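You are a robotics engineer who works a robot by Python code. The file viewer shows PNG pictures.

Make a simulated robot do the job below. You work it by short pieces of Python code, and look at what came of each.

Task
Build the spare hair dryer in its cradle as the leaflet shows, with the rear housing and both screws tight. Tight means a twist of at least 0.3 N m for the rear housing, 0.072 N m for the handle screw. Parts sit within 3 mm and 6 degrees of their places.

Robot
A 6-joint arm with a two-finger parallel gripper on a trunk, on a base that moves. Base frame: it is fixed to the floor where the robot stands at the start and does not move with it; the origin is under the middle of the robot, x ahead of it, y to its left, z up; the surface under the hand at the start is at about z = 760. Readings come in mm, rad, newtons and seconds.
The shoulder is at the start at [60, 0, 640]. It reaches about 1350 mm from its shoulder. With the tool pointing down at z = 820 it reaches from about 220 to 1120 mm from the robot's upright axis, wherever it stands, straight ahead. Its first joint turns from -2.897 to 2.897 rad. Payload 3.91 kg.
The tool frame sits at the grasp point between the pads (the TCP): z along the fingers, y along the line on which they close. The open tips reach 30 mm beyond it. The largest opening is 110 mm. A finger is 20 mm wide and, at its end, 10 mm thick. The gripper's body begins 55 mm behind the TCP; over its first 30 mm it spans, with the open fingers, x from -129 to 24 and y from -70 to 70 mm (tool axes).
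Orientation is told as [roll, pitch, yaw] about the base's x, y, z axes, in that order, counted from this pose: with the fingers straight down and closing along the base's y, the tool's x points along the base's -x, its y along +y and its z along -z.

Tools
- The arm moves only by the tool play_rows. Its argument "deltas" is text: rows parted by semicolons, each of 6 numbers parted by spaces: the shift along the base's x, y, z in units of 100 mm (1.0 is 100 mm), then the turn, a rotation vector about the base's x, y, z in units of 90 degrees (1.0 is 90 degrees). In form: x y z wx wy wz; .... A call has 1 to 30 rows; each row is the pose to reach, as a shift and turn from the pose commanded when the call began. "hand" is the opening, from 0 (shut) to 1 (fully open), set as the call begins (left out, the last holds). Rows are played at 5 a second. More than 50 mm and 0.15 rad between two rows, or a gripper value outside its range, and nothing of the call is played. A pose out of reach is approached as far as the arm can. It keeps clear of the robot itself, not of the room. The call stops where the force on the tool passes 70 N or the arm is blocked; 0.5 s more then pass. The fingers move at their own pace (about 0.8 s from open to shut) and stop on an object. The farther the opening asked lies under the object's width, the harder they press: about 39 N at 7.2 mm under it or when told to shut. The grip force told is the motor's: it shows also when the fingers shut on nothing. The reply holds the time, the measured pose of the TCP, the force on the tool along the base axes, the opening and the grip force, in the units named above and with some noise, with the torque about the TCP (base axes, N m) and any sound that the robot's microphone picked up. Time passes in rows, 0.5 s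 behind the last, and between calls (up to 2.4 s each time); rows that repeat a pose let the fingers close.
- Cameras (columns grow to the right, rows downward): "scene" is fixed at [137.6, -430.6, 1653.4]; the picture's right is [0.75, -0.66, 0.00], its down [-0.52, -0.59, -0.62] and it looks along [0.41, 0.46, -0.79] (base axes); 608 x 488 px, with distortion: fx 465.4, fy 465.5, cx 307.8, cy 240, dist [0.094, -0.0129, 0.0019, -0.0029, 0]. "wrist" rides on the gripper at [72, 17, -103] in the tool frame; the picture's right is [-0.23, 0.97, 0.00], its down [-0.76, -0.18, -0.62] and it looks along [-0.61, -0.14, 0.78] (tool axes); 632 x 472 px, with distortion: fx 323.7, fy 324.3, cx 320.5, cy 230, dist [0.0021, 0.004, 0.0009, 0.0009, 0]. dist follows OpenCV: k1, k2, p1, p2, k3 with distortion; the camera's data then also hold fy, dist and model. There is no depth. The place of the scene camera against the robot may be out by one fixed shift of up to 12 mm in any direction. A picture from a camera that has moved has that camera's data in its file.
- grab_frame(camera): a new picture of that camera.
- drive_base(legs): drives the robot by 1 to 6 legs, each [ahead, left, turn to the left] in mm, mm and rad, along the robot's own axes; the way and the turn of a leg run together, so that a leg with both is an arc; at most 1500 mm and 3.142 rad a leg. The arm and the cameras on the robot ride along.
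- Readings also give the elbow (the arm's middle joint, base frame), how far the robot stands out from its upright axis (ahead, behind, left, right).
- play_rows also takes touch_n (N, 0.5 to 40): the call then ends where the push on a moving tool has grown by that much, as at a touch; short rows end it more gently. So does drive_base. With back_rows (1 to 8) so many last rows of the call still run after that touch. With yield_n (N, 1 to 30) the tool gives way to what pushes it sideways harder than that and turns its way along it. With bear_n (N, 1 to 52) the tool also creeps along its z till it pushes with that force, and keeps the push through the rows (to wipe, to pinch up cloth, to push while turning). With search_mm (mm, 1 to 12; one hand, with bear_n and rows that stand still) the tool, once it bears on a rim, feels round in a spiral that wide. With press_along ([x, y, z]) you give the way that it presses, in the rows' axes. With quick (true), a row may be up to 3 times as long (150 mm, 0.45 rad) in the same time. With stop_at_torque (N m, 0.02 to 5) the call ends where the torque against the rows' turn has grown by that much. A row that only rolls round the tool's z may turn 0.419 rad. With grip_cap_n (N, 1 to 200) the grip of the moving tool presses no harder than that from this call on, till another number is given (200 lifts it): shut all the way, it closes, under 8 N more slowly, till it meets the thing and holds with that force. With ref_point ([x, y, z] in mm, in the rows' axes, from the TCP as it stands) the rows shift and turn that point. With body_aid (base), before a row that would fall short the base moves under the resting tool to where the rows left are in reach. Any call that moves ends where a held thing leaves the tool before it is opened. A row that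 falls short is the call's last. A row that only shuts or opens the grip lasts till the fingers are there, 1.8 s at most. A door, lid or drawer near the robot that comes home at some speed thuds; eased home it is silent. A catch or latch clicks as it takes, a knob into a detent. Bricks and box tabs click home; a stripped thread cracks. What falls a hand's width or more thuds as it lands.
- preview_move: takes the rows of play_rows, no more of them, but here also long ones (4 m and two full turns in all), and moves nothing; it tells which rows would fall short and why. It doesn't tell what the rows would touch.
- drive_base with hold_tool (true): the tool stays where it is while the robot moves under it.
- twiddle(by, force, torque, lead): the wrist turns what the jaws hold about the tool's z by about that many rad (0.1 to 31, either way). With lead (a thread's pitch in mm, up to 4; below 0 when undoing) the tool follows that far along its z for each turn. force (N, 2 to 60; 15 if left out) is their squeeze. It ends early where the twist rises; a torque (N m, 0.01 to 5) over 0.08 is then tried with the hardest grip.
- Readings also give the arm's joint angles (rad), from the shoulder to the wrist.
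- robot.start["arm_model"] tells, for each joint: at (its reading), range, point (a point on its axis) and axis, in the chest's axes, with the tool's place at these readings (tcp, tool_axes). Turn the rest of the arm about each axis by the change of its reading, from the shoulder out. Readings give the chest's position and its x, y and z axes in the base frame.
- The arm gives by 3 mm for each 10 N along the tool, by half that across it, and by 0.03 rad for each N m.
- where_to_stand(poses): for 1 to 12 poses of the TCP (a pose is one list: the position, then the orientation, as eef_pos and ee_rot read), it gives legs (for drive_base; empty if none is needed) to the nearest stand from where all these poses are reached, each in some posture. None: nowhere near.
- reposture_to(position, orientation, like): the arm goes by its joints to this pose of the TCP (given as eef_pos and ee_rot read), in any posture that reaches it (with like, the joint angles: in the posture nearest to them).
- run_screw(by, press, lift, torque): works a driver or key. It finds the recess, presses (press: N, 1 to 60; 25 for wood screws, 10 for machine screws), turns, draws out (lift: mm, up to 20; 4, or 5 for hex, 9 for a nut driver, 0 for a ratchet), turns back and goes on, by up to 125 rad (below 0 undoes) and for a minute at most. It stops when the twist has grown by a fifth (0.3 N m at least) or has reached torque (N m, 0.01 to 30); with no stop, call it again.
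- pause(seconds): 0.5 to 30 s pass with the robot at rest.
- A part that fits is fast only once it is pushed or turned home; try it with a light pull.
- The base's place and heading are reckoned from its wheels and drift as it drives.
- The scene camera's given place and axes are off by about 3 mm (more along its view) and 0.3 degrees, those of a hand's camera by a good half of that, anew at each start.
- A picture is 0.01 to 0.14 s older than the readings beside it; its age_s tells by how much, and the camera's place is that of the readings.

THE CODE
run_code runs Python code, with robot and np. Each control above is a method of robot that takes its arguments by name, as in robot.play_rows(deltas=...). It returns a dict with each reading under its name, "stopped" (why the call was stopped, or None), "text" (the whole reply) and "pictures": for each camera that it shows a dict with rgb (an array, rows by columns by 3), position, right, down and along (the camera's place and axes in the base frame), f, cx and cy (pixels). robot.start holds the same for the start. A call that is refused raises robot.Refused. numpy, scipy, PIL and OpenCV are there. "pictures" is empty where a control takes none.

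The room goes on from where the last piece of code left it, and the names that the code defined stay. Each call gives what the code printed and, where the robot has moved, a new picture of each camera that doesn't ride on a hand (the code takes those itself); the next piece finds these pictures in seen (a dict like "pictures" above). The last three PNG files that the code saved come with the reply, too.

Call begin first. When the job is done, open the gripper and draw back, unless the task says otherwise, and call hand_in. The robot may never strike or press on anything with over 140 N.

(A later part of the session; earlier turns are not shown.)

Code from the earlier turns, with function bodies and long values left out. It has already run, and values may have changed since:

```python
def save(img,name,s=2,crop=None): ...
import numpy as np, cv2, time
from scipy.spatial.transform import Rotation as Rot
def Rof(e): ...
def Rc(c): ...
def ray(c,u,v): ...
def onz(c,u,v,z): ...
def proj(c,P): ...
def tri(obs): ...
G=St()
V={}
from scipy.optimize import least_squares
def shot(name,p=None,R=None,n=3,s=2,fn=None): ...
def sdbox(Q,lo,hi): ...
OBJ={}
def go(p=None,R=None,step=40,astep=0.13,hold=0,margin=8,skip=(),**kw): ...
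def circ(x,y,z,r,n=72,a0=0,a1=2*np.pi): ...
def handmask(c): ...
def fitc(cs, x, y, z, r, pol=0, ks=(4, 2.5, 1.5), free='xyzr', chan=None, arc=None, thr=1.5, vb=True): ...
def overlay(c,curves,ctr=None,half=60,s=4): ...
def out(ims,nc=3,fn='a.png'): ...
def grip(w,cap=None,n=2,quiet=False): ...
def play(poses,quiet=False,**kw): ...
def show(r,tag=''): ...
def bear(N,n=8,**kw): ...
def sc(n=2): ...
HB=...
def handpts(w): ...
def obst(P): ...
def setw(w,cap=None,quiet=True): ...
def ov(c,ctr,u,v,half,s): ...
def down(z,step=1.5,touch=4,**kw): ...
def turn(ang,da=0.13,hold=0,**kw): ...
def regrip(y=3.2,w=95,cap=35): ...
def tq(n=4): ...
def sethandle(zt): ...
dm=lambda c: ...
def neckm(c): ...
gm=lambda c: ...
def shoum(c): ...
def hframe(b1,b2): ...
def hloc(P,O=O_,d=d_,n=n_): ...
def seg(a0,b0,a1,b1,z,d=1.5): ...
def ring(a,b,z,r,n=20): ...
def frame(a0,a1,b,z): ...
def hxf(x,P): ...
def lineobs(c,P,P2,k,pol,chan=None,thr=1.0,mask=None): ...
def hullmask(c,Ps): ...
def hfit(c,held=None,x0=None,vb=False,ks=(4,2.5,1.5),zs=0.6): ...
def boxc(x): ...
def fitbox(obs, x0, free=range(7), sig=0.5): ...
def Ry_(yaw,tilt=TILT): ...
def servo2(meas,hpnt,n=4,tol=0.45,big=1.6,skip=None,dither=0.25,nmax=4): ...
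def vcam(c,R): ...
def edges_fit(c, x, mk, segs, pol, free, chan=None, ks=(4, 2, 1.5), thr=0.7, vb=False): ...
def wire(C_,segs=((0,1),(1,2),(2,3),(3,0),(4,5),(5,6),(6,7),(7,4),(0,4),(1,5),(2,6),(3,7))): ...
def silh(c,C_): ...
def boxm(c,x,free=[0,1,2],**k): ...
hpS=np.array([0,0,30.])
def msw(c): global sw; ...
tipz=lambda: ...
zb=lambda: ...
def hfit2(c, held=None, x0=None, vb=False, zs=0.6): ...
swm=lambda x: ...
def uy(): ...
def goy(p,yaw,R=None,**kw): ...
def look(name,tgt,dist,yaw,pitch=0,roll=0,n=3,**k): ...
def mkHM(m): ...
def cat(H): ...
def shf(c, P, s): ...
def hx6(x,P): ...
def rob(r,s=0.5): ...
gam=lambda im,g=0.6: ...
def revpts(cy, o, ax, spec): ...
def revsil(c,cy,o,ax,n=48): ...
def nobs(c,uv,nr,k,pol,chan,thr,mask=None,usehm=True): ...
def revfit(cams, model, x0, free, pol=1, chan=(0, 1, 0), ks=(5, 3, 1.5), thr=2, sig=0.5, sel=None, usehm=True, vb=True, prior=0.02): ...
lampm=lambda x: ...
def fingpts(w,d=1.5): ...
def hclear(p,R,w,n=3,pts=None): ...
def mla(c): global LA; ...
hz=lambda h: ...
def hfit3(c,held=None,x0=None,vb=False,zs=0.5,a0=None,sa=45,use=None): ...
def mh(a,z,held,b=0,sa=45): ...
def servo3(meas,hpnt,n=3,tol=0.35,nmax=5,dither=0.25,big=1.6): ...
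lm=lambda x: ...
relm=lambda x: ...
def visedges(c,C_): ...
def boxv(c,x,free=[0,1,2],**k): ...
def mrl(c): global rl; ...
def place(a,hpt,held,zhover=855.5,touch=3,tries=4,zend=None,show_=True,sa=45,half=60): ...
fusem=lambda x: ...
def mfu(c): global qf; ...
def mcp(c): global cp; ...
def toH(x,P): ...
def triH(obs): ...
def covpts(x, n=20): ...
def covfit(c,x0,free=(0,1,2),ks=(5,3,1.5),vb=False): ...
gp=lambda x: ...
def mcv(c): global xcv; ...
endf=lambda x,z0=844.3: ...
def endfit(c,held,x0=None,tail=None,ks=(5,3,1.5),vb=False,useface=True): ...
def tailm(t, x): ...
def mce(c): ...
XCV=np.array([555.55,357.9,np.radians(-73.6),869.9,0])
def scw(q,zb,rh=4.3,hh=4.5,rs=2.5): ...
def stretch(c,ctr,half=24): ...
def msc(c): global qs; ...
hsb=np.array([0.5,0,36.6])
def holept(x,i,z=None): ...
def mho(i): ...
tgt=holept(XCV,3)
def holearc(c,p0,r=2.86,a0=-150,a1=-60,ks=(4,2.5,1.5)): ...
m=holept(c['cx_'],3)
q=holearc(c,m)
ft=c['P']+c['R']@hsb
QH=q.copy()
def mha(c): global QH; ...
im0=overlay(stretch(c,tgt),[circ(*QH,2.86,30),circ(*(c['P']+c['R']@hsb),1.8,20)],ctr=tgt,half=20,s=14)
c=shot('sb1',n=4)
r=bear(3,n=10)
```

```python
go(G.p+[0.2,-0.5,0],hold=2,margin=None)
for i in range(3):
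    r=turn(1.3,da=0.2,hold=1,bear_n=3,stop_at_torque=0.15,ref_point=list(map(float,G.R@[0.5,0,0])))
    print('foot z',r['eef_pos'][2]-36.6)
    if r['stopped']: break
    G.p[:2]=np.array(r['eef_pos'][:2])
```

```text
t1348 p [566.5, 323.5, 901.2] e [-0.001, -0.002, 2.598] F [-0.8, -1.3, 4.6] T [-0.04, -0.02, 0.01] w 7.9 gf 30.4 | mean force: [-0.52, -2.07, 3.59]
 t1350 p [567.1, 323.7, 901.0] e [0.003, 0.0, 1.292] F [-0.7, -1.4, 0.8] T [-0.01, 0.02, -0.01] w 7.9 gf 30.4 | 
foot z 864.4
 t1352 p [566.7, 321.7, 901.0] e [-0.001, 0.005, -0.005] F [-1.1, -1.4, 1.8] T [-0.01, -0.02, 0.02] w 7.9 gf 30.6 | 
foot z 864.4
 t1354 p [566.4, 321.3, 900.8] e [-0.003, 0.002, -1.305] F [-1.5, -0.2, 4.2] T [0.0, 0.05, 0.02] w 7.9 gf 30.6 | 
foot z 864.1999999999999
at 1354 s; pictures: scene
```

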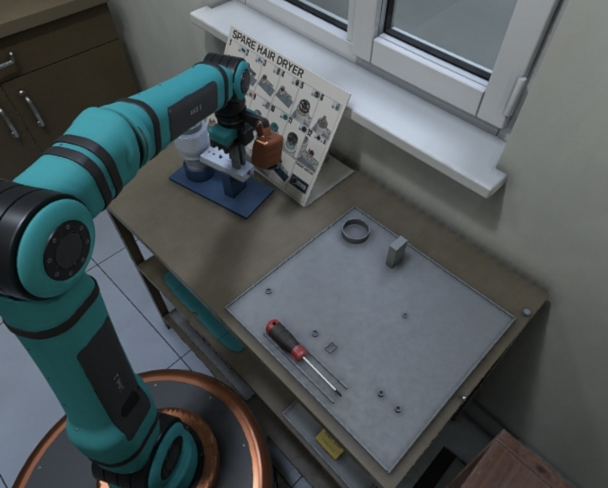

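```python
G.p[2]=G.last['eef_pos'][2]
r=go(G.p,hold=2,margin=None)
r=go(G.p+[0,0,2.0],step=0.5,touch_n=1.5,margin=None)
r=robot.pause(seconds=1);G.last=r;show(r)
G.p[2]=min(G.p[2],901.0)
go(G.p,hold=1,margin=None)
setw(18,cap=200,quiet=False)
go(G.p+[0,0,30],step=5,hold=1,margin=None,quiet=True)
setw(50)
c=look('sb2',holept(XCV,3),180,0.2,-0.75,n=4);xx=covfit(c,XCV,free=(0,1,2),vb=True)
out([gam(overlay(c,[c['cp_'],circ(*holept(xx,3),4.4,20),circ(*holept(xx,3,876),4.4,20)],ctr=holept(xx,3),half=35,s=10),0.9),overlay(c,[],ctr=holept(xx,3),half=35,s=10)],2)
```

```text
t1354 p [566.5, 321.3, 900.8] e [-0.003, 0.002, -1.305] F [-1.3, -0.3, 4.0] T [-0.02, 0.03, -0.01] w 7.9 gf 30.6 | mean force: [-1.31, -0.47, 3.93]
 t1356 p [566.3, 321.1, 902.1] e [-0.003, 0.0, -1.302] F [0.0, -0.5, 0.7] T [0.0, -0.02, -0.02] w 7.9 gf 30.1 | stopped in row 4: TOUCH
 t1357 p [566.3, 321.1, 902.1] e [-0.003, 0.0, -1.302] F [1.6, -0.8, 0.7] T [-0.01, -0.01, -0.02] w 7.9 gf 30.3 | mean force: [0.49, -0.64, 0.78]
 t1357 p [566.3, 321.1, 902.1] e [-0.003, -0.002, -1.302] F [1.0, -1.6, 1.3] T [-0.01, -0.05, 0.0] w 7.9 gf 30.8 | mean force: [0.98, -1.28, 0.85]
 t1358 p [566.1, 322.0, 901.0] e [-0.005, -0.002, -1.302] F [-0.5, 1.7, -1.1] T [-0.01, -0.01, -0.01] w 17.8 gf 0.0 | mean force: [0.29, -0.59, 0.52]
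cover [554.63 356.13  -1.29 869.9    0.  ] yaw -74.06 n 175 mad 0.22
at 1364 s; pictures: scene, a.png
```

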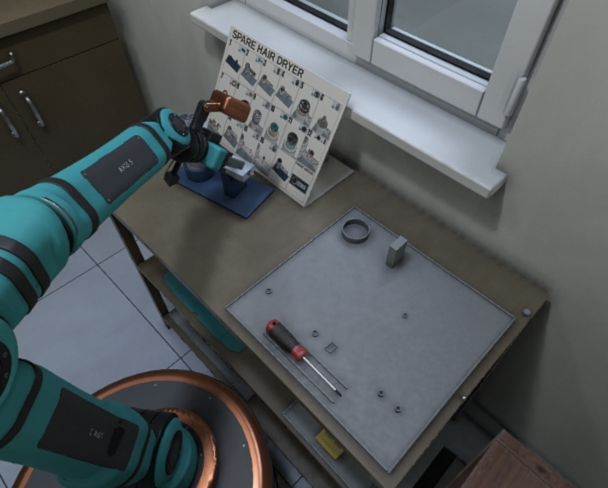

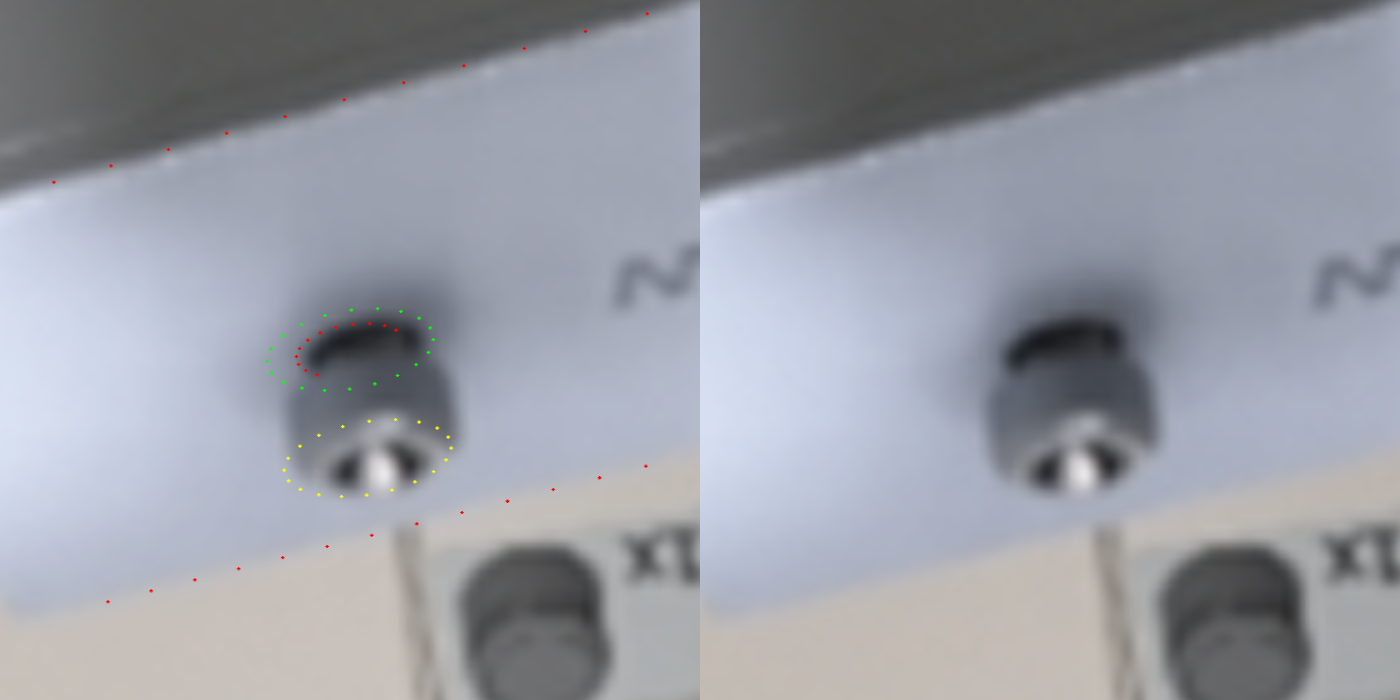

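```python
go(G.p+[-20,0,90],Ry_(0.2,0),quiet=True)
goy([540,-200,980],0.2,quiet=True,hand=30/110)
ims=[];s2=np.array([567,-375,768.])
for nm,yaw,pit,dist in (('Sb0',0.1,-0.4,180),('Sb1',1.5,-0.4,175),('Sb2',-1.4,0.0,185)):
    try: c=look(nm,s2,dist,yaw,pit,n=4)
    except RuntimeError as e: print(nm,e);continue
    ims.append(gam(overlay(c,[],ctr=s2,half=40,s=8),0.8))
out(ims,3)
```

```text
at 1380 s; pictures: scene, a.png
```

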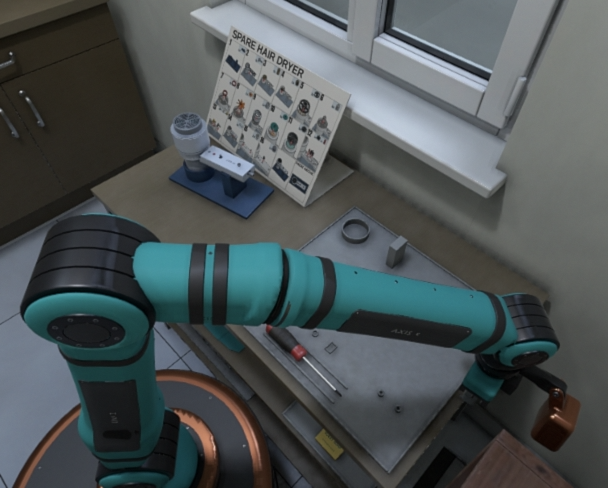

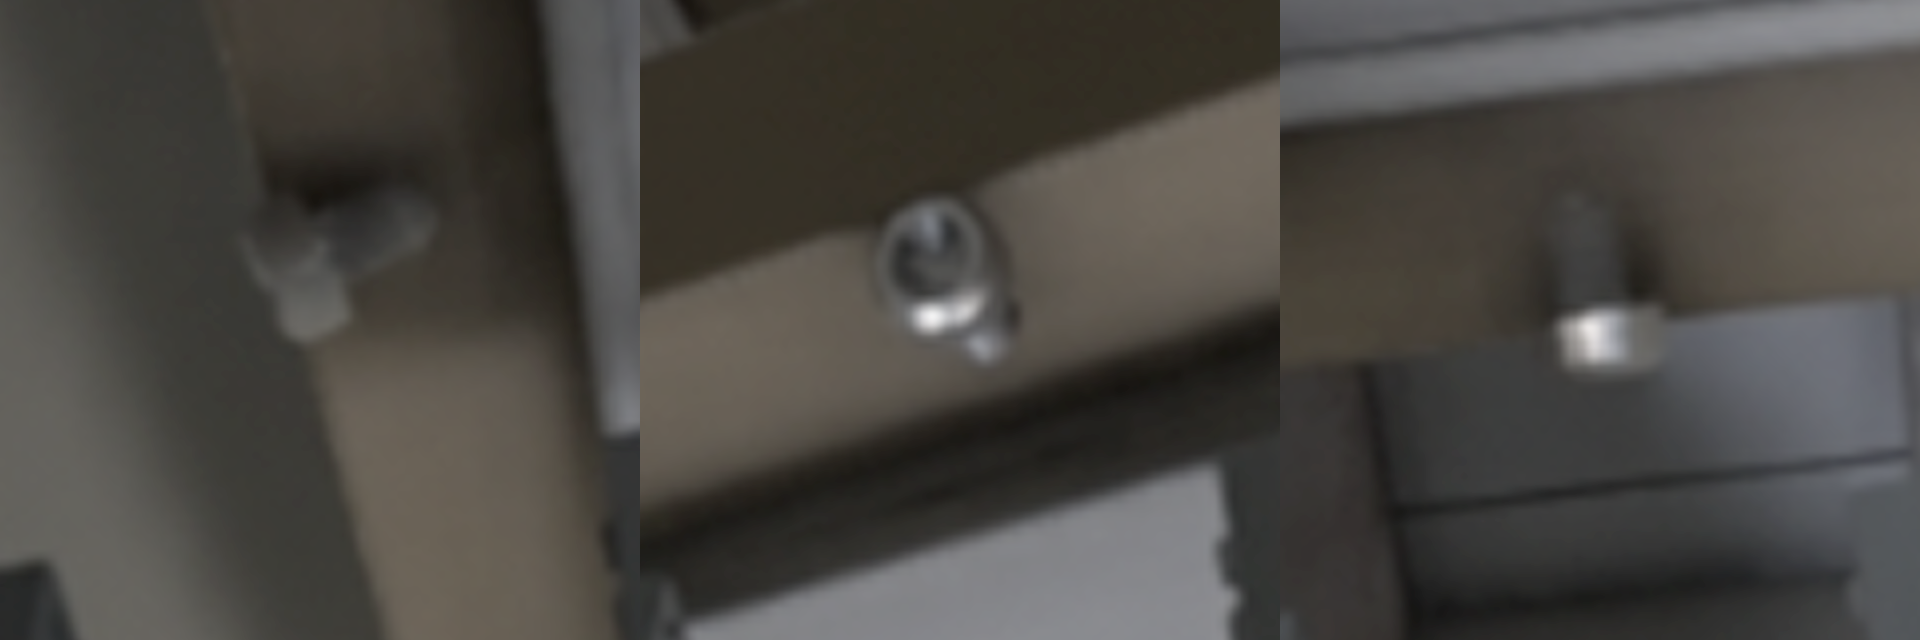

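```python
ims=[]
for k,c in V.items():
    if 'P' not in c or k.startswith('Sb'): continue
    Q=Rc(c)@(s2-np.array(c['position']))
    if Q[2]<=0: continue
    u,v_=proj(c,s2)[0]
    if 15<u<615 and 15<v_<270 and Q[2]<420 and not handmask(c)[int(v_),int(u)]:
        im=gam(overlay(c,[],ctr=s2,half=22,s=7),0.7).copy();cv2.putText(im,k,(5,20),0,0.7,(255,255,0),2);ims.append(im)
print(len(ims));out(ims[:12],6)
go(G.p+[0,0,90],quiet=True)
c=shot('U0',[540,-450,960],Ry_(-1.4,0));c2=shot('U1',[640,-450,960],Ry_(-1.4,0))
out([gam(c['rgb'][:330]),gam(c2['rgb'][:330])],2,'b.png')
```

```text
24
at 1384 s; pictures: scene, a.png, b.png
```

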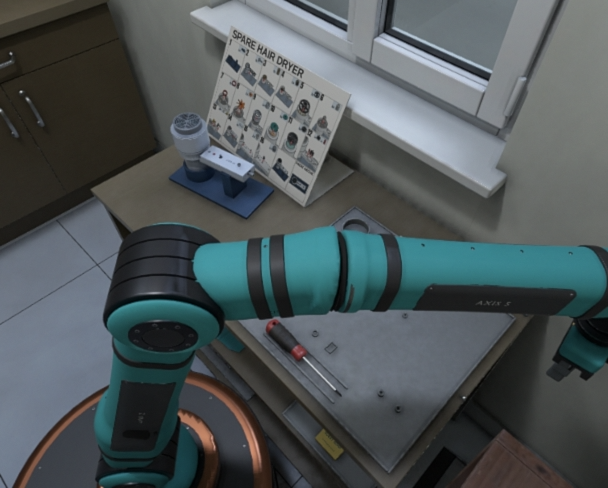

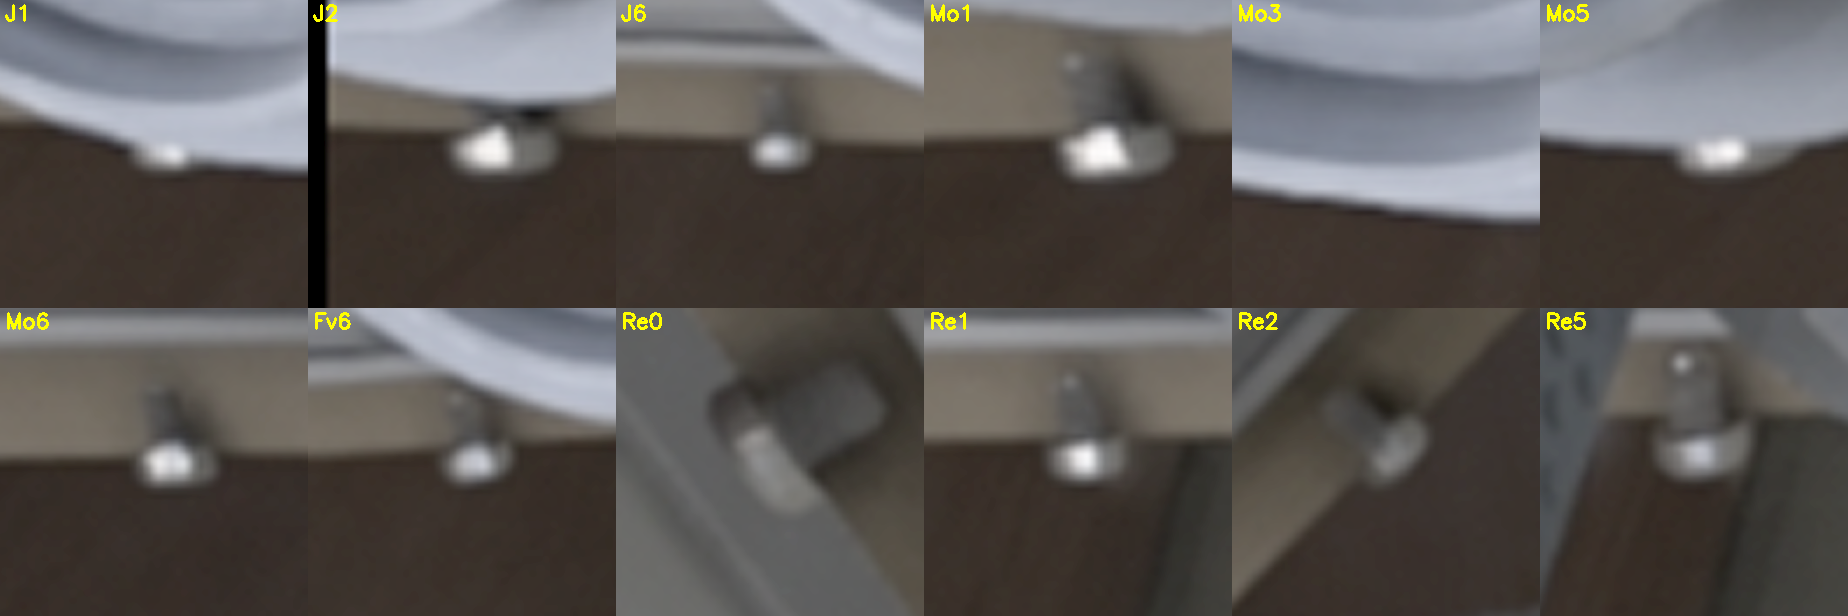

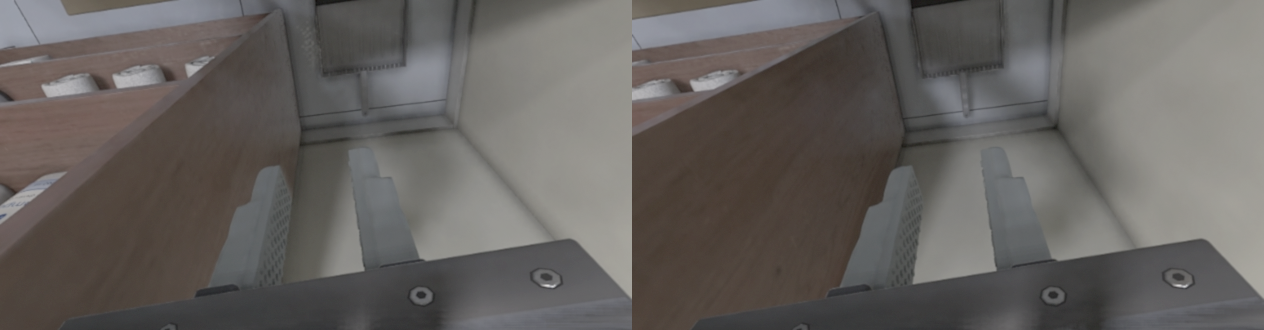

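```python
U0,U1=V['U0'],V['U1']
Pf,res=tri([(U0,283,10),(U1,245,10)]);print('floor corner',Pf,res)
Pb,res=tri([(U0,301,143),(U1,271,145)]);print('floor back corner',Pb,res)
def vplane(c,u,v):
    o,d=ray(c,u,v);return o[:2],d[:2]/np.linalg.norm(d[:2]),o,d
o1,d1,_,_=vplane(U0,0,255);o2,d2,_,_=vplane(U1,0,130);t=np.linalg.solve(np.c_[d1,-d2],o2-o1);xy=o1+d1*t[0];print('edge xy',xy)
S_=sc();o,d=ray(S_,502,428);k=((xy-o[:2])@d[:2])/(d[:2]@d[:2]);print('top corner',o+k*d)
print([onz(S_,u,v,(o+k*d)[2]) for u,v in ((441,487),(568,487))])
save(gam(S_['rgb']),'a.png',4,(400,360,608,488))
```

```text
floor corner [ 442.87 -442.98   47.75] [array([-0.1, -1.5]), array([0.2, 1.5])]
floor back corner [ 460.55 -793.13   89.73] [array([0. , 0.2]), array([-0. , -0.2])]
edge xy [ 441.8 -439. ]
top corner [ 441.5  -443.59 1034.38]
[array([ 332.15, -435.51, 1034.38]), array([ 443.46, -527.26, 1034.38])]
at 1384 s; pictures: a.png
```

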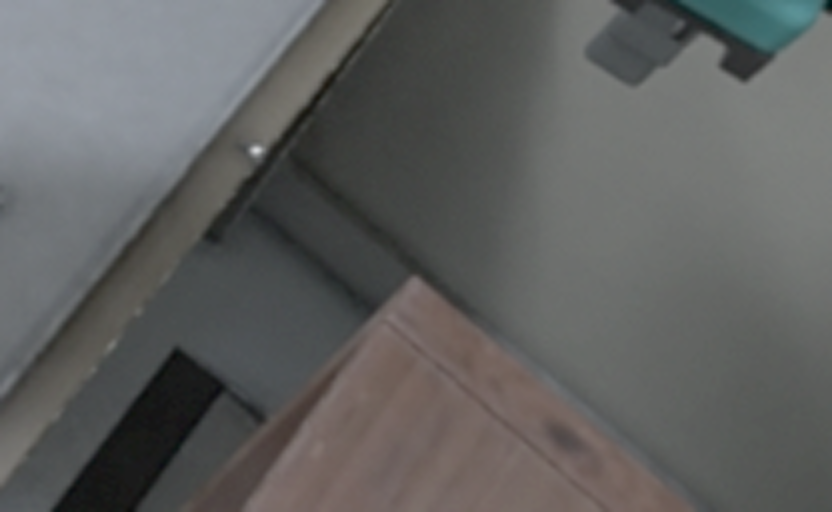

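```python
_obst0=obst
def obst(P):
    o=_obst0(P);o['unit']=sdbox(np.c_[P[:,0]+0.05*(P[:,1]+441),P[:,1],P[:,2]],[-400,-900,0],[445,-436,1038]);o['rwall']=P[:,1]+790;return o
res=[]
for k,c in V.items():
    if 'P' in c and 'w' in c:
        m=min((round(float(obst(Q@c['R'].T+c['P'])['unit'].min()),1),kk) for kk,Q in handpts(c['w']).items());res.append((m,k))
print(sorted(res)[:6])
scrm=lambda x:([(0,3.7,4.35),(3.7,11.2,2.45)],np.array([x[0],x[1],x[2]]),np.array([np.cos(x[3])*np.cos(x[4]),np.sin(x[3])*np.cos(x[4]),-np.sin(x[4])]))
Ph,r1=tri([ov(V['Sb0'],s2,268,277,40,8),ov(V['Sb1'],s2,290,255,40,8),ov(V['Sb2'],s2,332,362,40,8)]);Pp,r2=tri([ov(V['Sb0'],s2,428,215,40,8),ov(V['Sb1'],s2,355,345,40,8),ov(V['Sb2'],s2,298,190,40,8)]);print(Ph,r1,Pp,r2)
e=Pp-Ph;SX=np.r_[Ph,np.arctan2(e[1],e[0]),np.arctan2(-e[2],np.hypot(*e[:2]))];print(SX,np.linalg.norm(e))
cs_=[V[n] for n in ('Sb0','Sb1','Sb2','Re0','Re5','Mo1')]
SX=revfit(cs_,scrm,SX,range(5),pol=0,chan=(0.2,0.2,0.6),ks=(3,2,1.5),thr=1.5)
out([overlay(stretch(c,s2),[c['rp']],ctr=SX[:3],half=25,s=10) for c in cs_],3)
```

```text
[((-36.5, 'cam'), 'Ca1'), ((-8.7, 'orange'), 'Ca2'), ((-5.4, 'j5'), 'Sb0'), ((13.2, 'j5'), 'Ca0'), ((19.6, 'j5'), 'Cv3'), ((21.6, 'orange'), 'cp3')]
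[ 567.32 -378.51  764.59] [array([-0.4,  2.1]), array([ 0.6, -1.3]), array([-0.5, -1.5])] [ 565.84 -367.35  762.55] [array([-0.3,  1.8]), array([ 0.8, -1.2]), array([-0.1, -1.1])]
[ 567.32 -378.51  764.59    1.7     0.18] 11.439963355120266
rev [ 566.59 -378.34  764.67    1.55    0.39] n [36, 20, 33, 39, 34, 33] mad 0.35
at 1384 s; pictures: a.png
```

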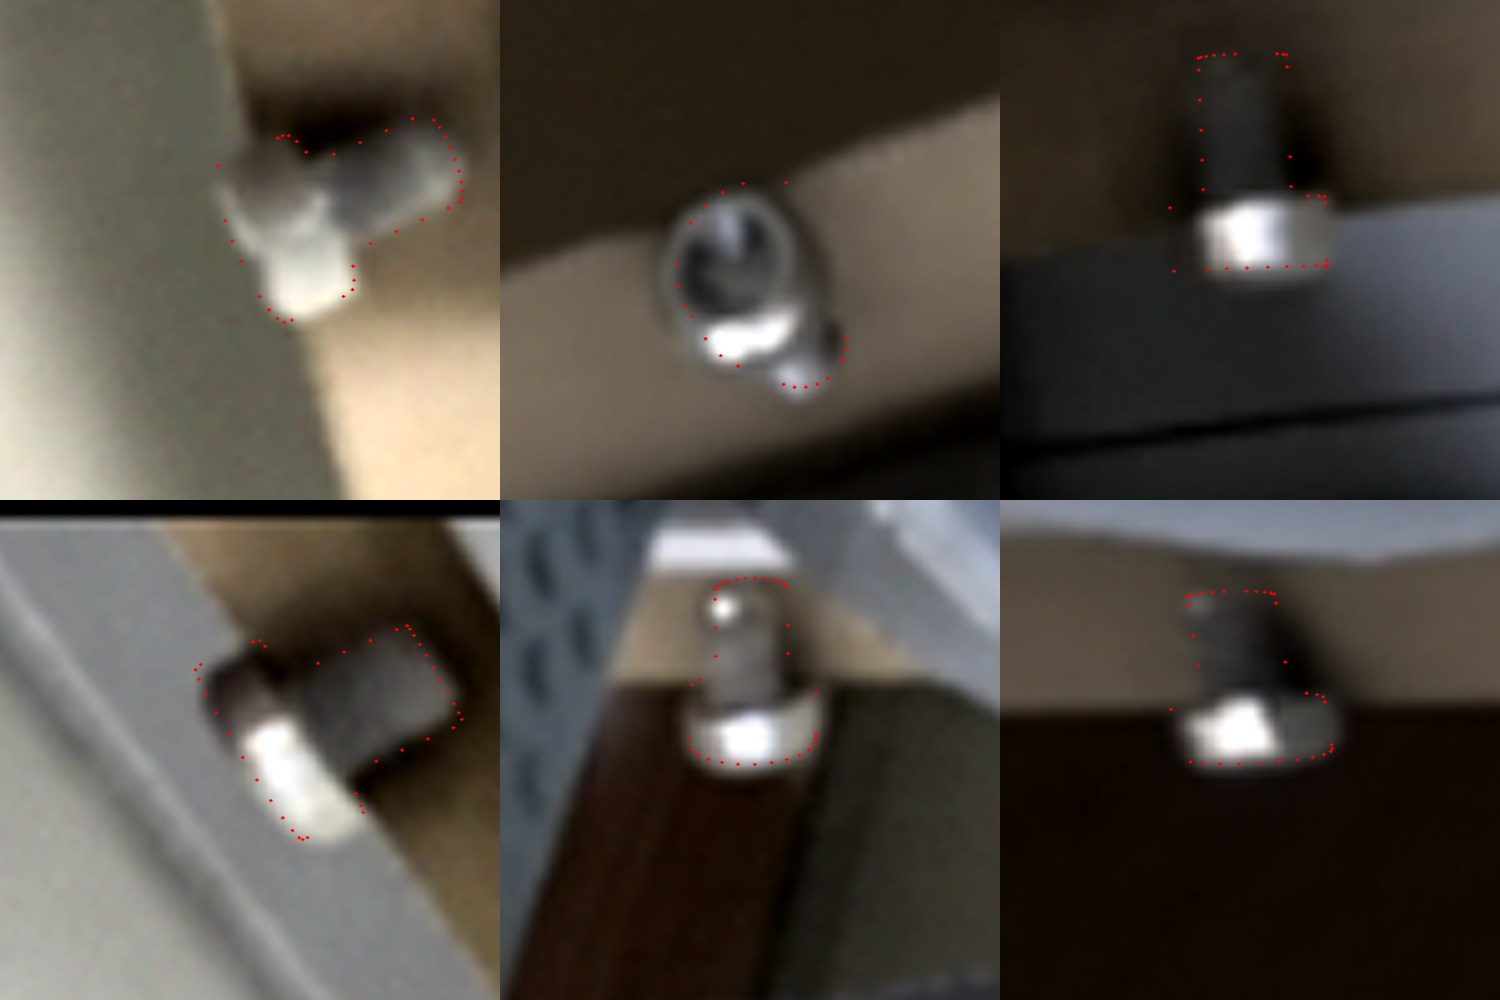

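```python
for k in ('Ca0','Ca1','Ca2','Sb0','cp3'):
    c=V[k];print(k,'meas-cmd',c['tp']-c['cp'],'rot err %.4f'%Rot.from_matrix(Rof(c['te'])@c['cR'].T).magnitude(),'cam at',np.round(c['position']))
    for kk,Q in handpts(c['w']).items():
        W=Q@c['R'].T+c['P'];d=obst(W)['unit']
        if d.min()<0: print('   ',kk,'inside box: min',W[d<0].min(0),'max',W[d<0].max(0))
go([640,-300,1000],quiet=True)
c=shot('U2',[480,-180,1000],Ry_(-1.9,0.55))
save(gam(c['rgb'][:330]),'a.png',2.5)
```

```text
Ca0 meas-cmd [-2.3  -0.58 -1.93] rot err 0.0017 cam at [ 317. -355.  910.]
Ca1 meas-cmd [-9.5   0.7  -1.79] rot err 0.2062 cam at [ 403. -442.  915.]
    cam inside box: min [ 382.   -472.5   899.69] max [ 423.88 -436.17  955.14]
    j5 inside box: min [ 359.45 -460.41  981.29] max [ 441.6  -436.08 1037.56]
Ca2 meas-cmd [0.26 0.83 0.63] rot err 0.0044 cam at [ 409. -226.  930.]
    orange inside box: min [ 412.24 -444.73  932.47] max [ 442.22 -436.72  969.76]
Sb0 meas-cmd [ 0.38  2.06 -2.36] rot err 0.0044 cam at [ 442. -368.  893.]
    j5 inside box: min [ 437.96 -441.42 1020.38] max [ 441.72 -441.07 1029.21]
cp3 meas-cmd [ 0.26  0.05 -1.2 ] rot err 0.0027 cam at [ 384. -282.  907.]
at 1387 s; pictures: scene, a.png
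```

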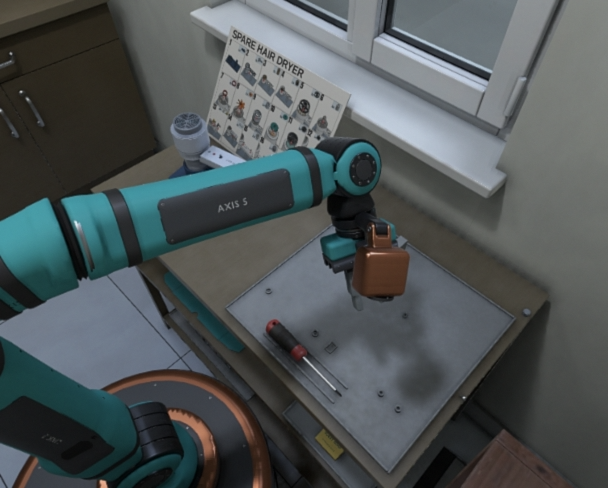

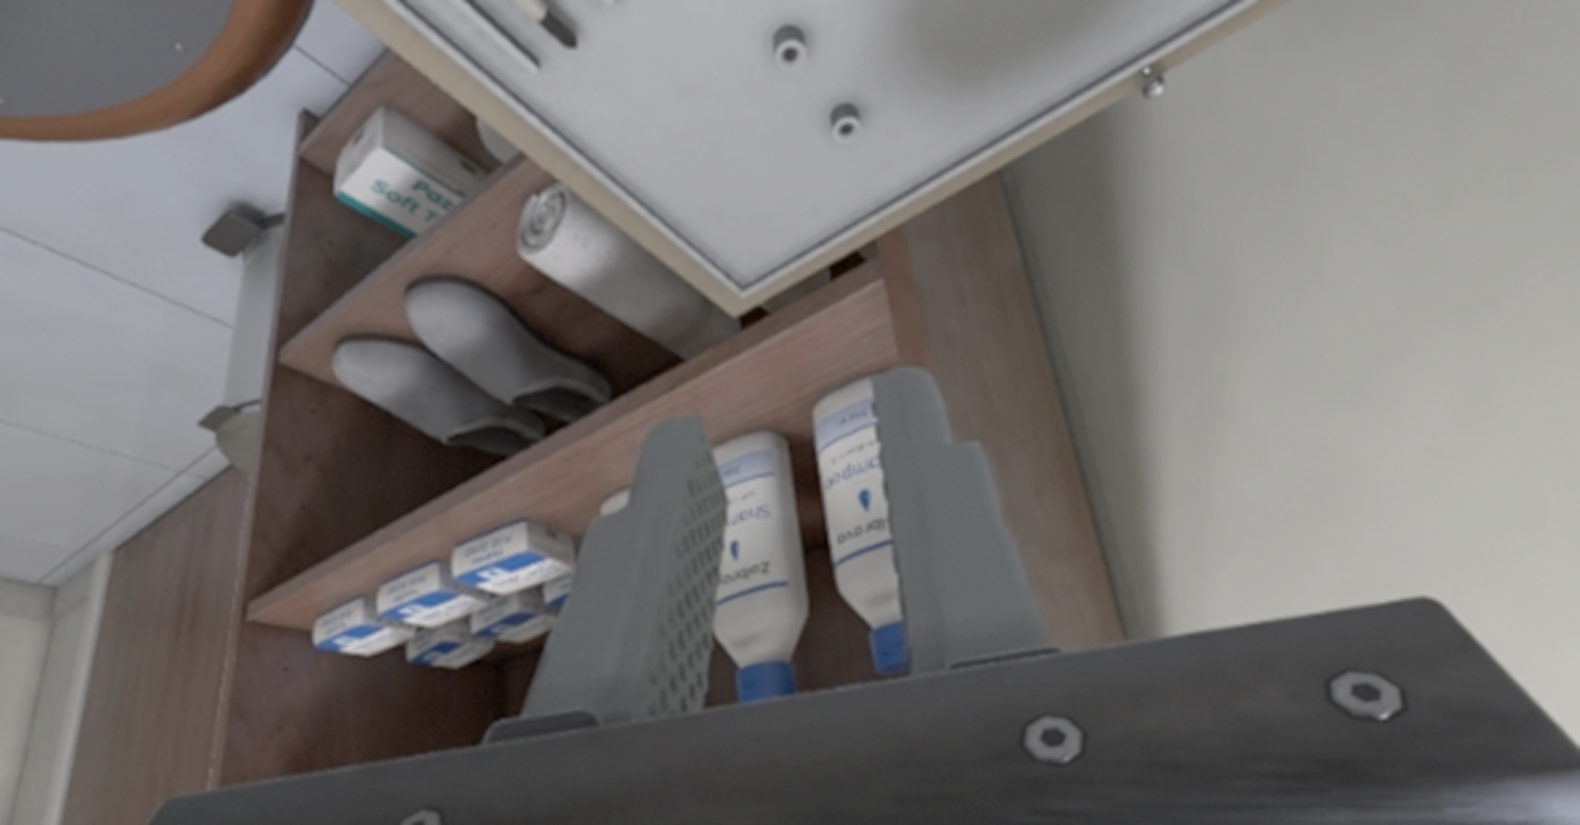

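```python
for k,c in V.items():
    if 'tp' in c:
        dp=np.linalg.norm(c['tp']-c['cp']);da=Rot.from_matrix(Rof(c['te'])@c['cR'].T).magnitude()
        if dp>5 or da>0.025: print(k,round(dp,1),round(da,3))
_play0=play
def play(poses,quiet=False,**kw):
    r=_play0(poses,quiet=quiet,**kw)
    F=np.linalg.norm(r['wrist_force']);T_=np.linalg.norm(r['torque'])
    if not any(k in kw for k in('bear_n','yield_n','touch_n')) and (F>12 or T_>1.0) and not getattr(G,'loadok',False):
        show(r);raise RuntimeError('unexpected load %.1f N %.2f N m'%(F,T_))
    return r
print(HB.keys(),{k:(v.min(0),v.max(0)) for k,v in HB.items()})
save(gam(V['Ca1']['rgb']),'a.png',1.5)
ims=[]
for k in V:
    c=V[k]
    if 'P' not in c: continue
    t_=np.array([390,-500,830.]);Q=Rc(c)@(t_-np.array(c['position']))
    if Q[2]>0 and abs(Q[0]/Q[2])<0.9 and -0.7<Q[1]/Q[2]<0.15 and c['position'][1]>-380: 
        im=gam(overlay(c,[],ctr=t_,half=100,s=1.5)).copy();cv2.putText(im,k,(5,20),0,0.7,(255,255,0),2);ims.append(im)
print(len(ims));out(ims[:18],6,'b.png')
```

```text
C4 6.9 0.075
C5 7.5 0.081
y 2.0 0.028
Ca1 9.7 0.206
dict_keys(['body', 'orange', 'brk', 'cam', 'wrist', 'j5']) {'body': (array([ -44.,  -59., -103.]), array([ 27.,  59., -54.])), 'orange': (array([-133.  ,  -55.85, -122.22]), array([-87.  ,  24.36, -43.78])), 'brk': (array([ -98.,  -16., -144.]), array([ -30.,   18., -116.])), 'cam': (array([  30.,    0., -140.]), array([ 95.,  35., -95.])), 'wrist': (array([ -36.66,  -36.91, -170.  ]), array([  37.  ,   36.92, -103.  ])), 'j5': (array([ -61.44,  -61.85, -250.  ]), array([  62.  ,   61.86, -166.  ]))}
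3
at 1387 s; pictures: a.png, b.png
```

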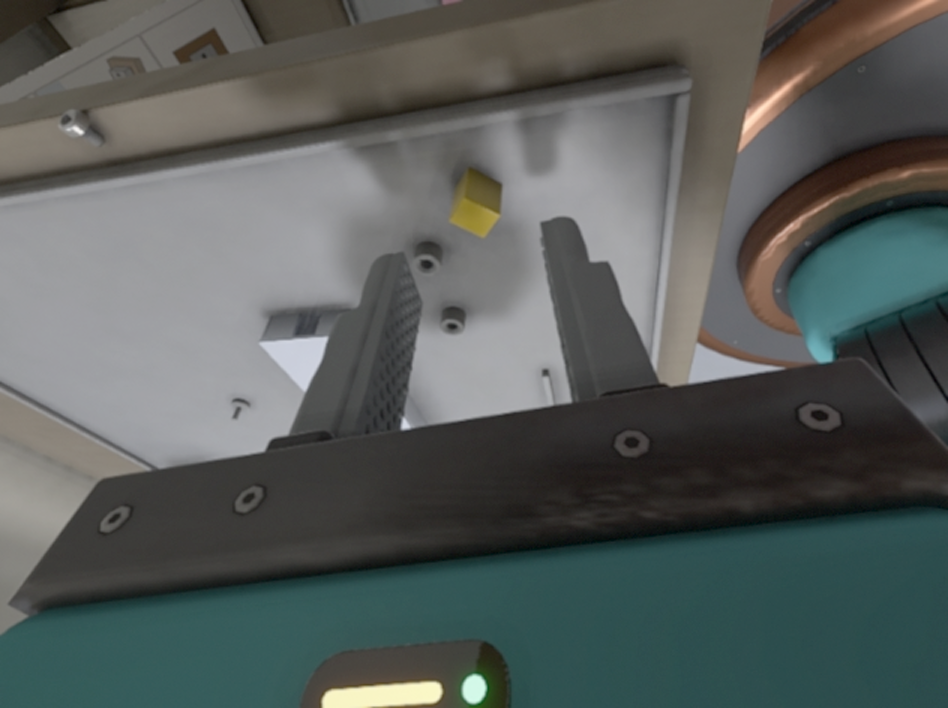

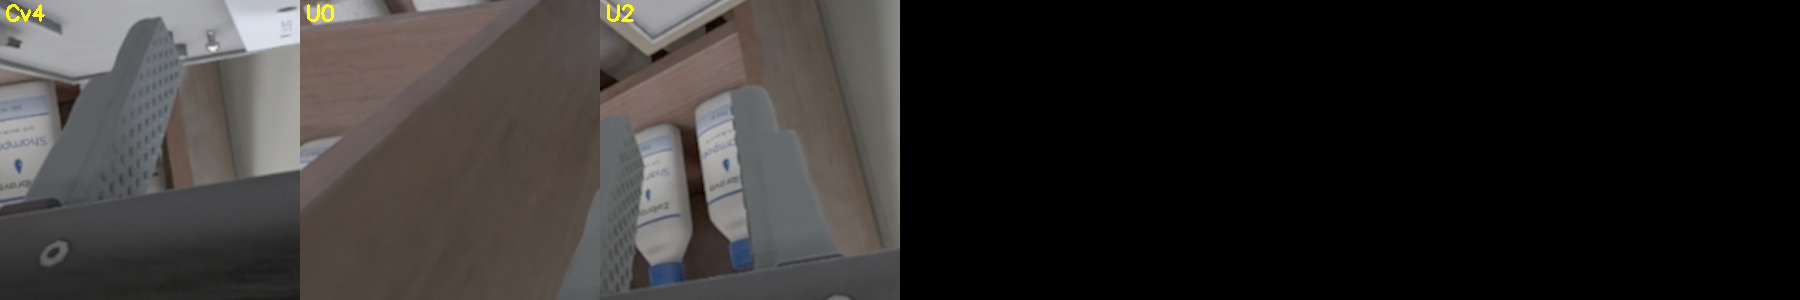

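```python
yS=1.62-np.pi;R3=Ry_(yS,0);hc=np.array([566.7,-376.6,764.3])
go([567,-300,950],R3,quiet=True)
setw(20)
go(np.r_[hc[:2],815],R3,hold=1,quiet=True)
SX=np.array([566.8,-378.4,764.8,1.62,0.28])
c=shot('sc0',n=5)
x1=revfit([c],scrm,SX,[0,1,3],pol=0,chan=(0.2,0.2,0.6),ks=(3,2,1.5),thr=1.2)
cy,o,ax=scrm(SX);sp,_=revsil(c,cy,o,ax)
print(c['R'].T@(hc-c['P']))
out([overlay(stretch(c,hc),[c['rp'],revpts(cy,o,ax,sp)],ctr=hc,half=25,s=12),gam(overlay(c,[],ctr=hc,half=75,s=4))],2)
```

```text
rev [ 567.09 -378.09  764.8     1.6     0.28] n [32] mad 0.25
[-1.82 -2.18 50.33]
at 1391 s; pictures: scene, a.png
```

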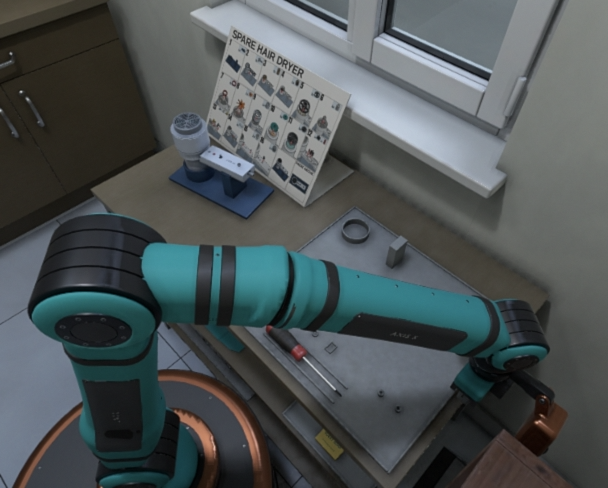

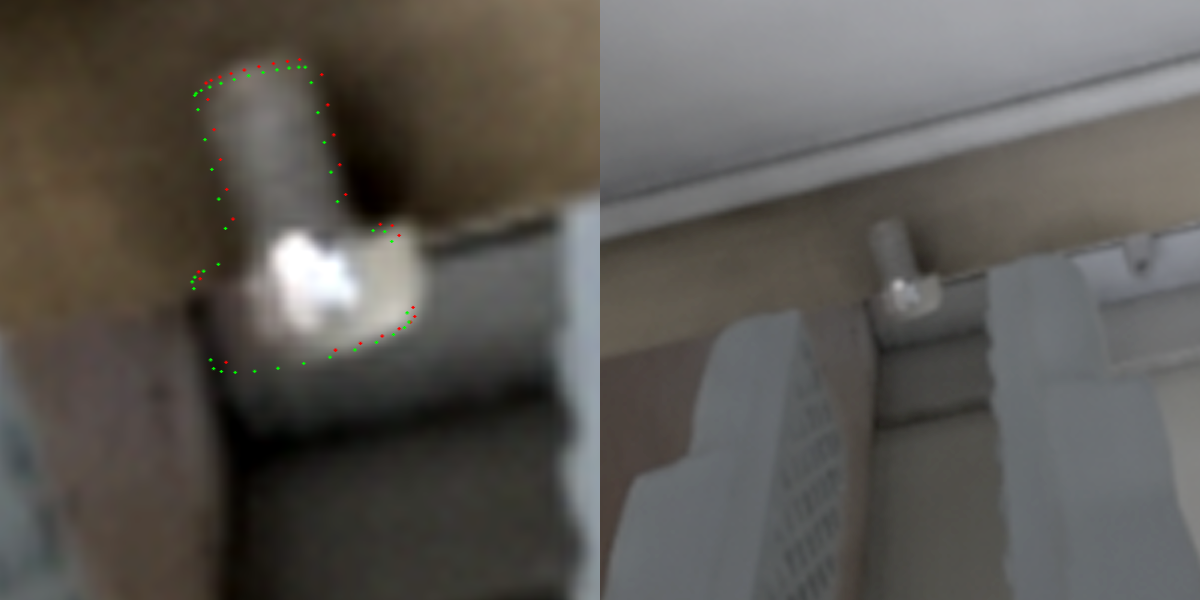

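```python
def mly(c):
    global SX
    SX=revfit([c],scrm,SX,[0,1],pol=0,chan=(0.2,0.2,0.6),ks=(3,2,1.5),thr=1.2,vb=False);cy,o,ax=scrm(SX);return o+ax*1.9
SX[3]=1.61
go(G.p+G.R@[-1.8,-2.2,0]+[0,0,-10],hold=1,quiet=True)
c,d=servo3(mly,hpS,n=3)
r=down(G.p[2]-(hz(hpS)-757),step=1.5,touch=2)
zt=r['eef_pos'][2]-30;print('table z',zt)
G.p[2]=zt+30
go(G.p+[0,0,1.2],hold=1,quiet=True)
for i in range(5):
    c=shot('sc1',n=4);b0=c['R'].T@(mly(c)-c['P']);zr=c['tp'][2]-30-zt;print('head in tool',b0,'height',round(zr,1))
    if abs(b0[1])<0.4 and abs(b0[0])<2 and zr<1.8: break
    go(G.p+G.R@[b0[0]*0.5,b0[1]*0.8,0]+[0,0,(1.0-zr)*0.5],hold=1,quiet=True)
out([overlay(stretch(c,hc),[c['rp']],ctr=hc,half=30,s=10)],1)
```

```text
servo [ 0.92  0.8  -9.9 ] [ 0.31 -0.04 -9.97] [ 0.21 -0.11 -9.97]
 t1395 p [565.5, -376.7, 790.2] e [-0.001, -0.001, -1.521] F [-0.7, -1.1, 2.2] T [-0.01, -0.01, 0.01] w 19.9 gf 0.0 | stopped in row 11: TOUCH
table z 760.2
head in tool [ 0.8   1.44 27.07] height 1.2
head in tool [ 0.44  0.74 27.31] height 1.2
head in tool [ 0.4   0.63 27.37] height 1.2
head in tool [ 0.41 -0.81 27.16] height 1.2
head in tool [-0.93  0.1  26.89] height 1.9
at 1399 s; pictures: scene, a.png
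```

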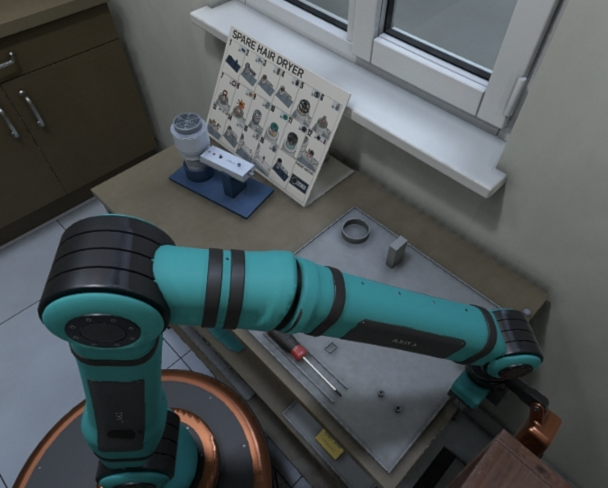

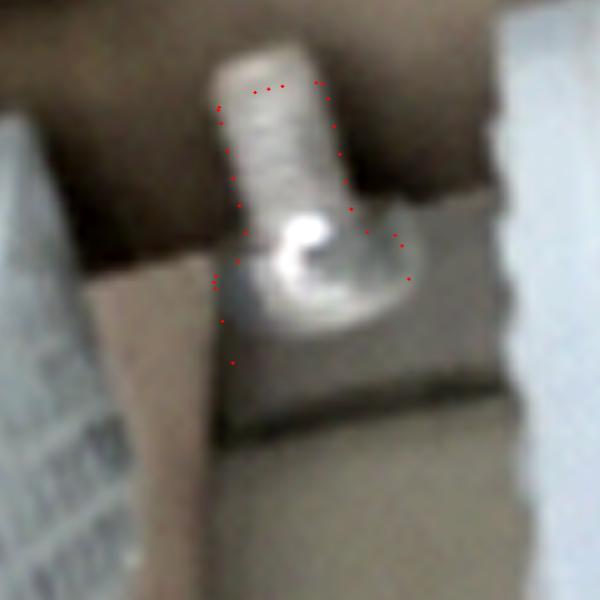

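```python
ok=False
for i in range(6):
    r=robot.pause(seconds=0.5);G.last=r
    c=shot('sc1',n=4);b0=c['R'].T@(mly(c)-c['P']);zr=c['tp'][2]-30-zt;print('head in tool',b0,'height',round(zr,1),r['wrist_force'])
    if abs(b0[1])<0.55 and abs(b0[0])<2.5 and zr<1.4: ok=True;break
    go(G.p+G.R@[0,b0[1]*0.7,0]+[0,0,(0.8-zr)*0.6],hold=1,quiet=True)
if ok:
    r=setw(0,cap=20,quiet=False); r=grip(0,n=3)
    c1=shot('sc2',n=3)
    if 6.5<r['grip_width']<9.5:
        go(G.p+[0,3,6],step=2,quiet=True);go(G.p+[0,25,25],step=8,hold=1)
    c=shot('sc3',n=4)
    out([overlay(stretch(c1,hc),[],ctr=c1['P']+c1['R']@[0,0,27],half=30,s=10),overlay(stretch(c,c['P']+c['R']@[0,0,27]),[],ctr=c['P']+c['R']@[0,0,27],half=30,s=10)],2)
```

```text
head in tool [ 0.89  0.26 26.39] height 1.4 [0.2, -0.5, -0.1]
 t1400 p [567.0, -377.5, 790.6] e [-0.002, 0.002, -1.522] F [0.0, 0.0, -1.3] T [0.01, 0.04, 0.01] w 8.0 gf 19.5 | mean force: [0.36, 0.14, -0.1]
 t1401 p [567.1, -377.8, 790.1] e [-0.002, 0.002, -1.522] F [-1.0, 0.0, 0.0] T [-0.02, 0.01, 0.03] w 8.0 gf 19.5 | mean force: [0.19, -0.67, 0.05]
 t1403 p [567.8, -348.2, 819.6] e [-0.002, 0.002, -1.522] F [-0.4, -0.3, 0.3] T [-0.02, -0.02, 0.01] w 8.0 gf 19.6 |
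at 1403 s; pictures: scene, a.png
```

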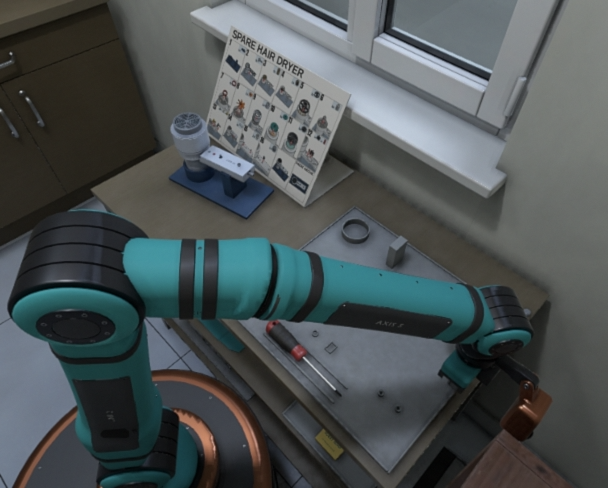

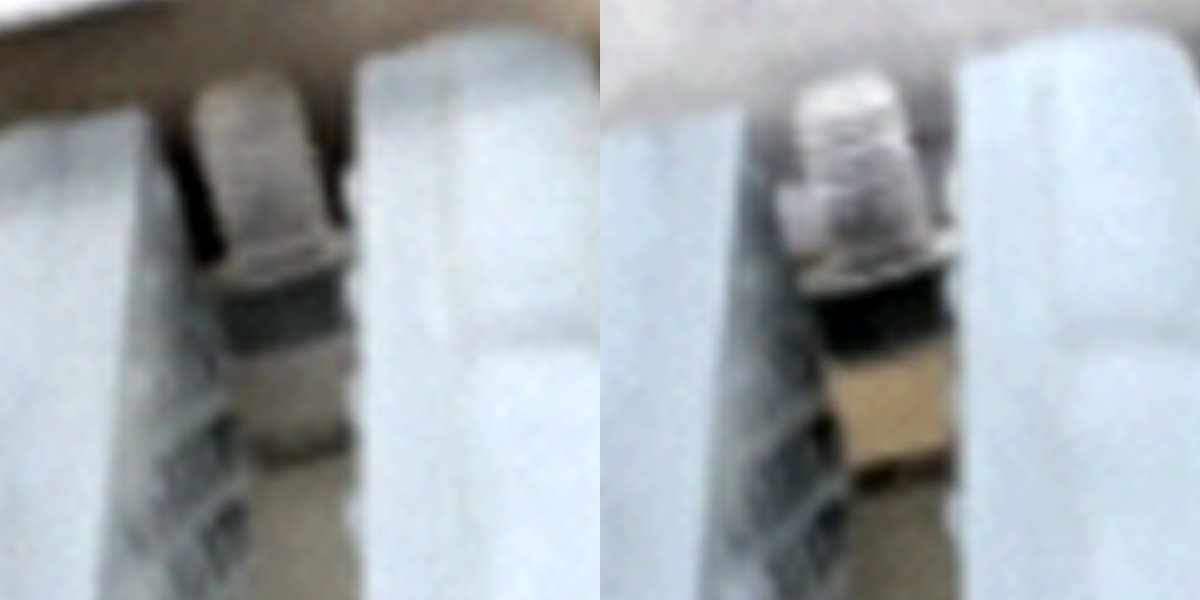

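```python
OBJ['peg']=(595,-160,9,788);OBJ['n1']=(453,-270,7,775);OBJ['n2']=(456,-310,7,775)
R4=Ry_(-2.79,0)
go([650,-260,880],quiet=True)
go([655,-250,850],R4,quiet=True)
go([655,-250,803],hold=1,quiet=True)
r=down(792,step=1.0,touch=2)
ztr=r['eef_pos'][2]-30;print('tips at',ztr)
G.p[2]=r['eef_pos'][2]+0.2
setw(16,cap=7,quiet=False)
go(G.p+[0,0,20],step=4,hold=1,quiet=True)
SX=np.r_[np.array([655,-250.])-1.0*np.array([np.cos(0.35),np.sin(0.35)]),770.5,0.35,0.28]
c=shot('sd0',n=4)
out([overlay(stretch(c,SX[:3]),[],ctr=SX[:3],half=30,s=10)],1)
```

```text
t1411 p [655.8, -250.0, 796.7] e [-0.002, 0.001, -2.791] F [0.1, 1.2, 1.5] T [0.03, 0.0, -0.04] w 8.0 gf 18.9 | stopped in row 10: TOUCH
tips at 766.7
 t1412 p [655.9, -250.2, 796.3] e [-0.003, 0.001, -2.791] F [0.3, 1.4, 0.4] T [-0.03, -0.01, -0.04] w 15.8 gf 0.0 | mean force: [-0.27, 0.12, 0.6]
at 1413 s; pictures: scene, a.png
```

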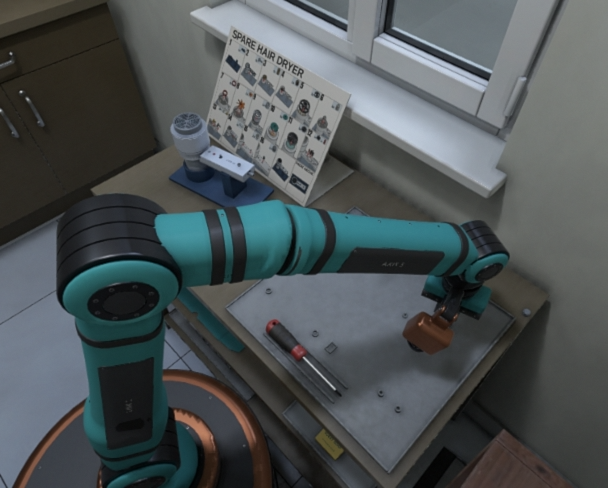

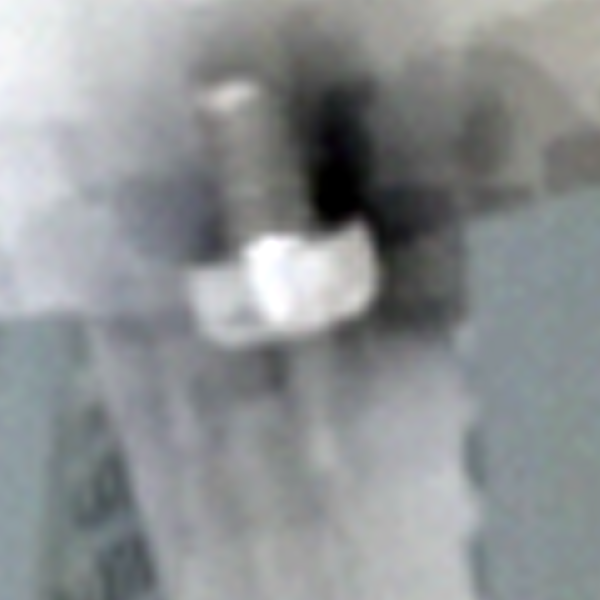

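```python
go(G.p+[0,0,30],quiet=True);setw(40,cap=200)
sc_=np.array([657,-249,769.5])
look('sd1',sc_,172,-1.2,-0.75,n=5);look('sd2',sc_,175,0.35,0.15,n=5);look('sd3',sc_,172,1.75,-0.3,n=5)
out([overlay(stretch(V[n],sc_),[],ctr=sc_,half=22,s=11) for n in ('sd0','sd1','sd2','sd3')],4)
cs_=[V[n] for n in ('sa3','Cv3','Ca0','Cv2')]
N1=fitc([V['sa3'],V['Sa2'],V['Ca0'],V['Ca1']],453,-270,773,5.8,pol=-1,ks=(5,3,2,1.5),arc='far')
N1i=fitc([V['sa3'],V['Sa2'],V['Ca0'],V['Ca1']],*N1[:3],3.2,pol=1,ks=(3,2,1.5))
out([gam(overlay(V[n],[circ(*N1,24),circ(*N1i,24)],ctr=N1[:3],half=25,s=9)) for n in ('sa3','Sa2','Ca0','Ca1')],4,'b.png')
```

```text
circle [ 454.17 -269.63  773.71    5.51] n 90 mad 0.52
circle [ 453.99 -269.79  772.79    2.69] n 264 mad 0.38
at 1424 s; pictures: scene, a.png, b.png
```

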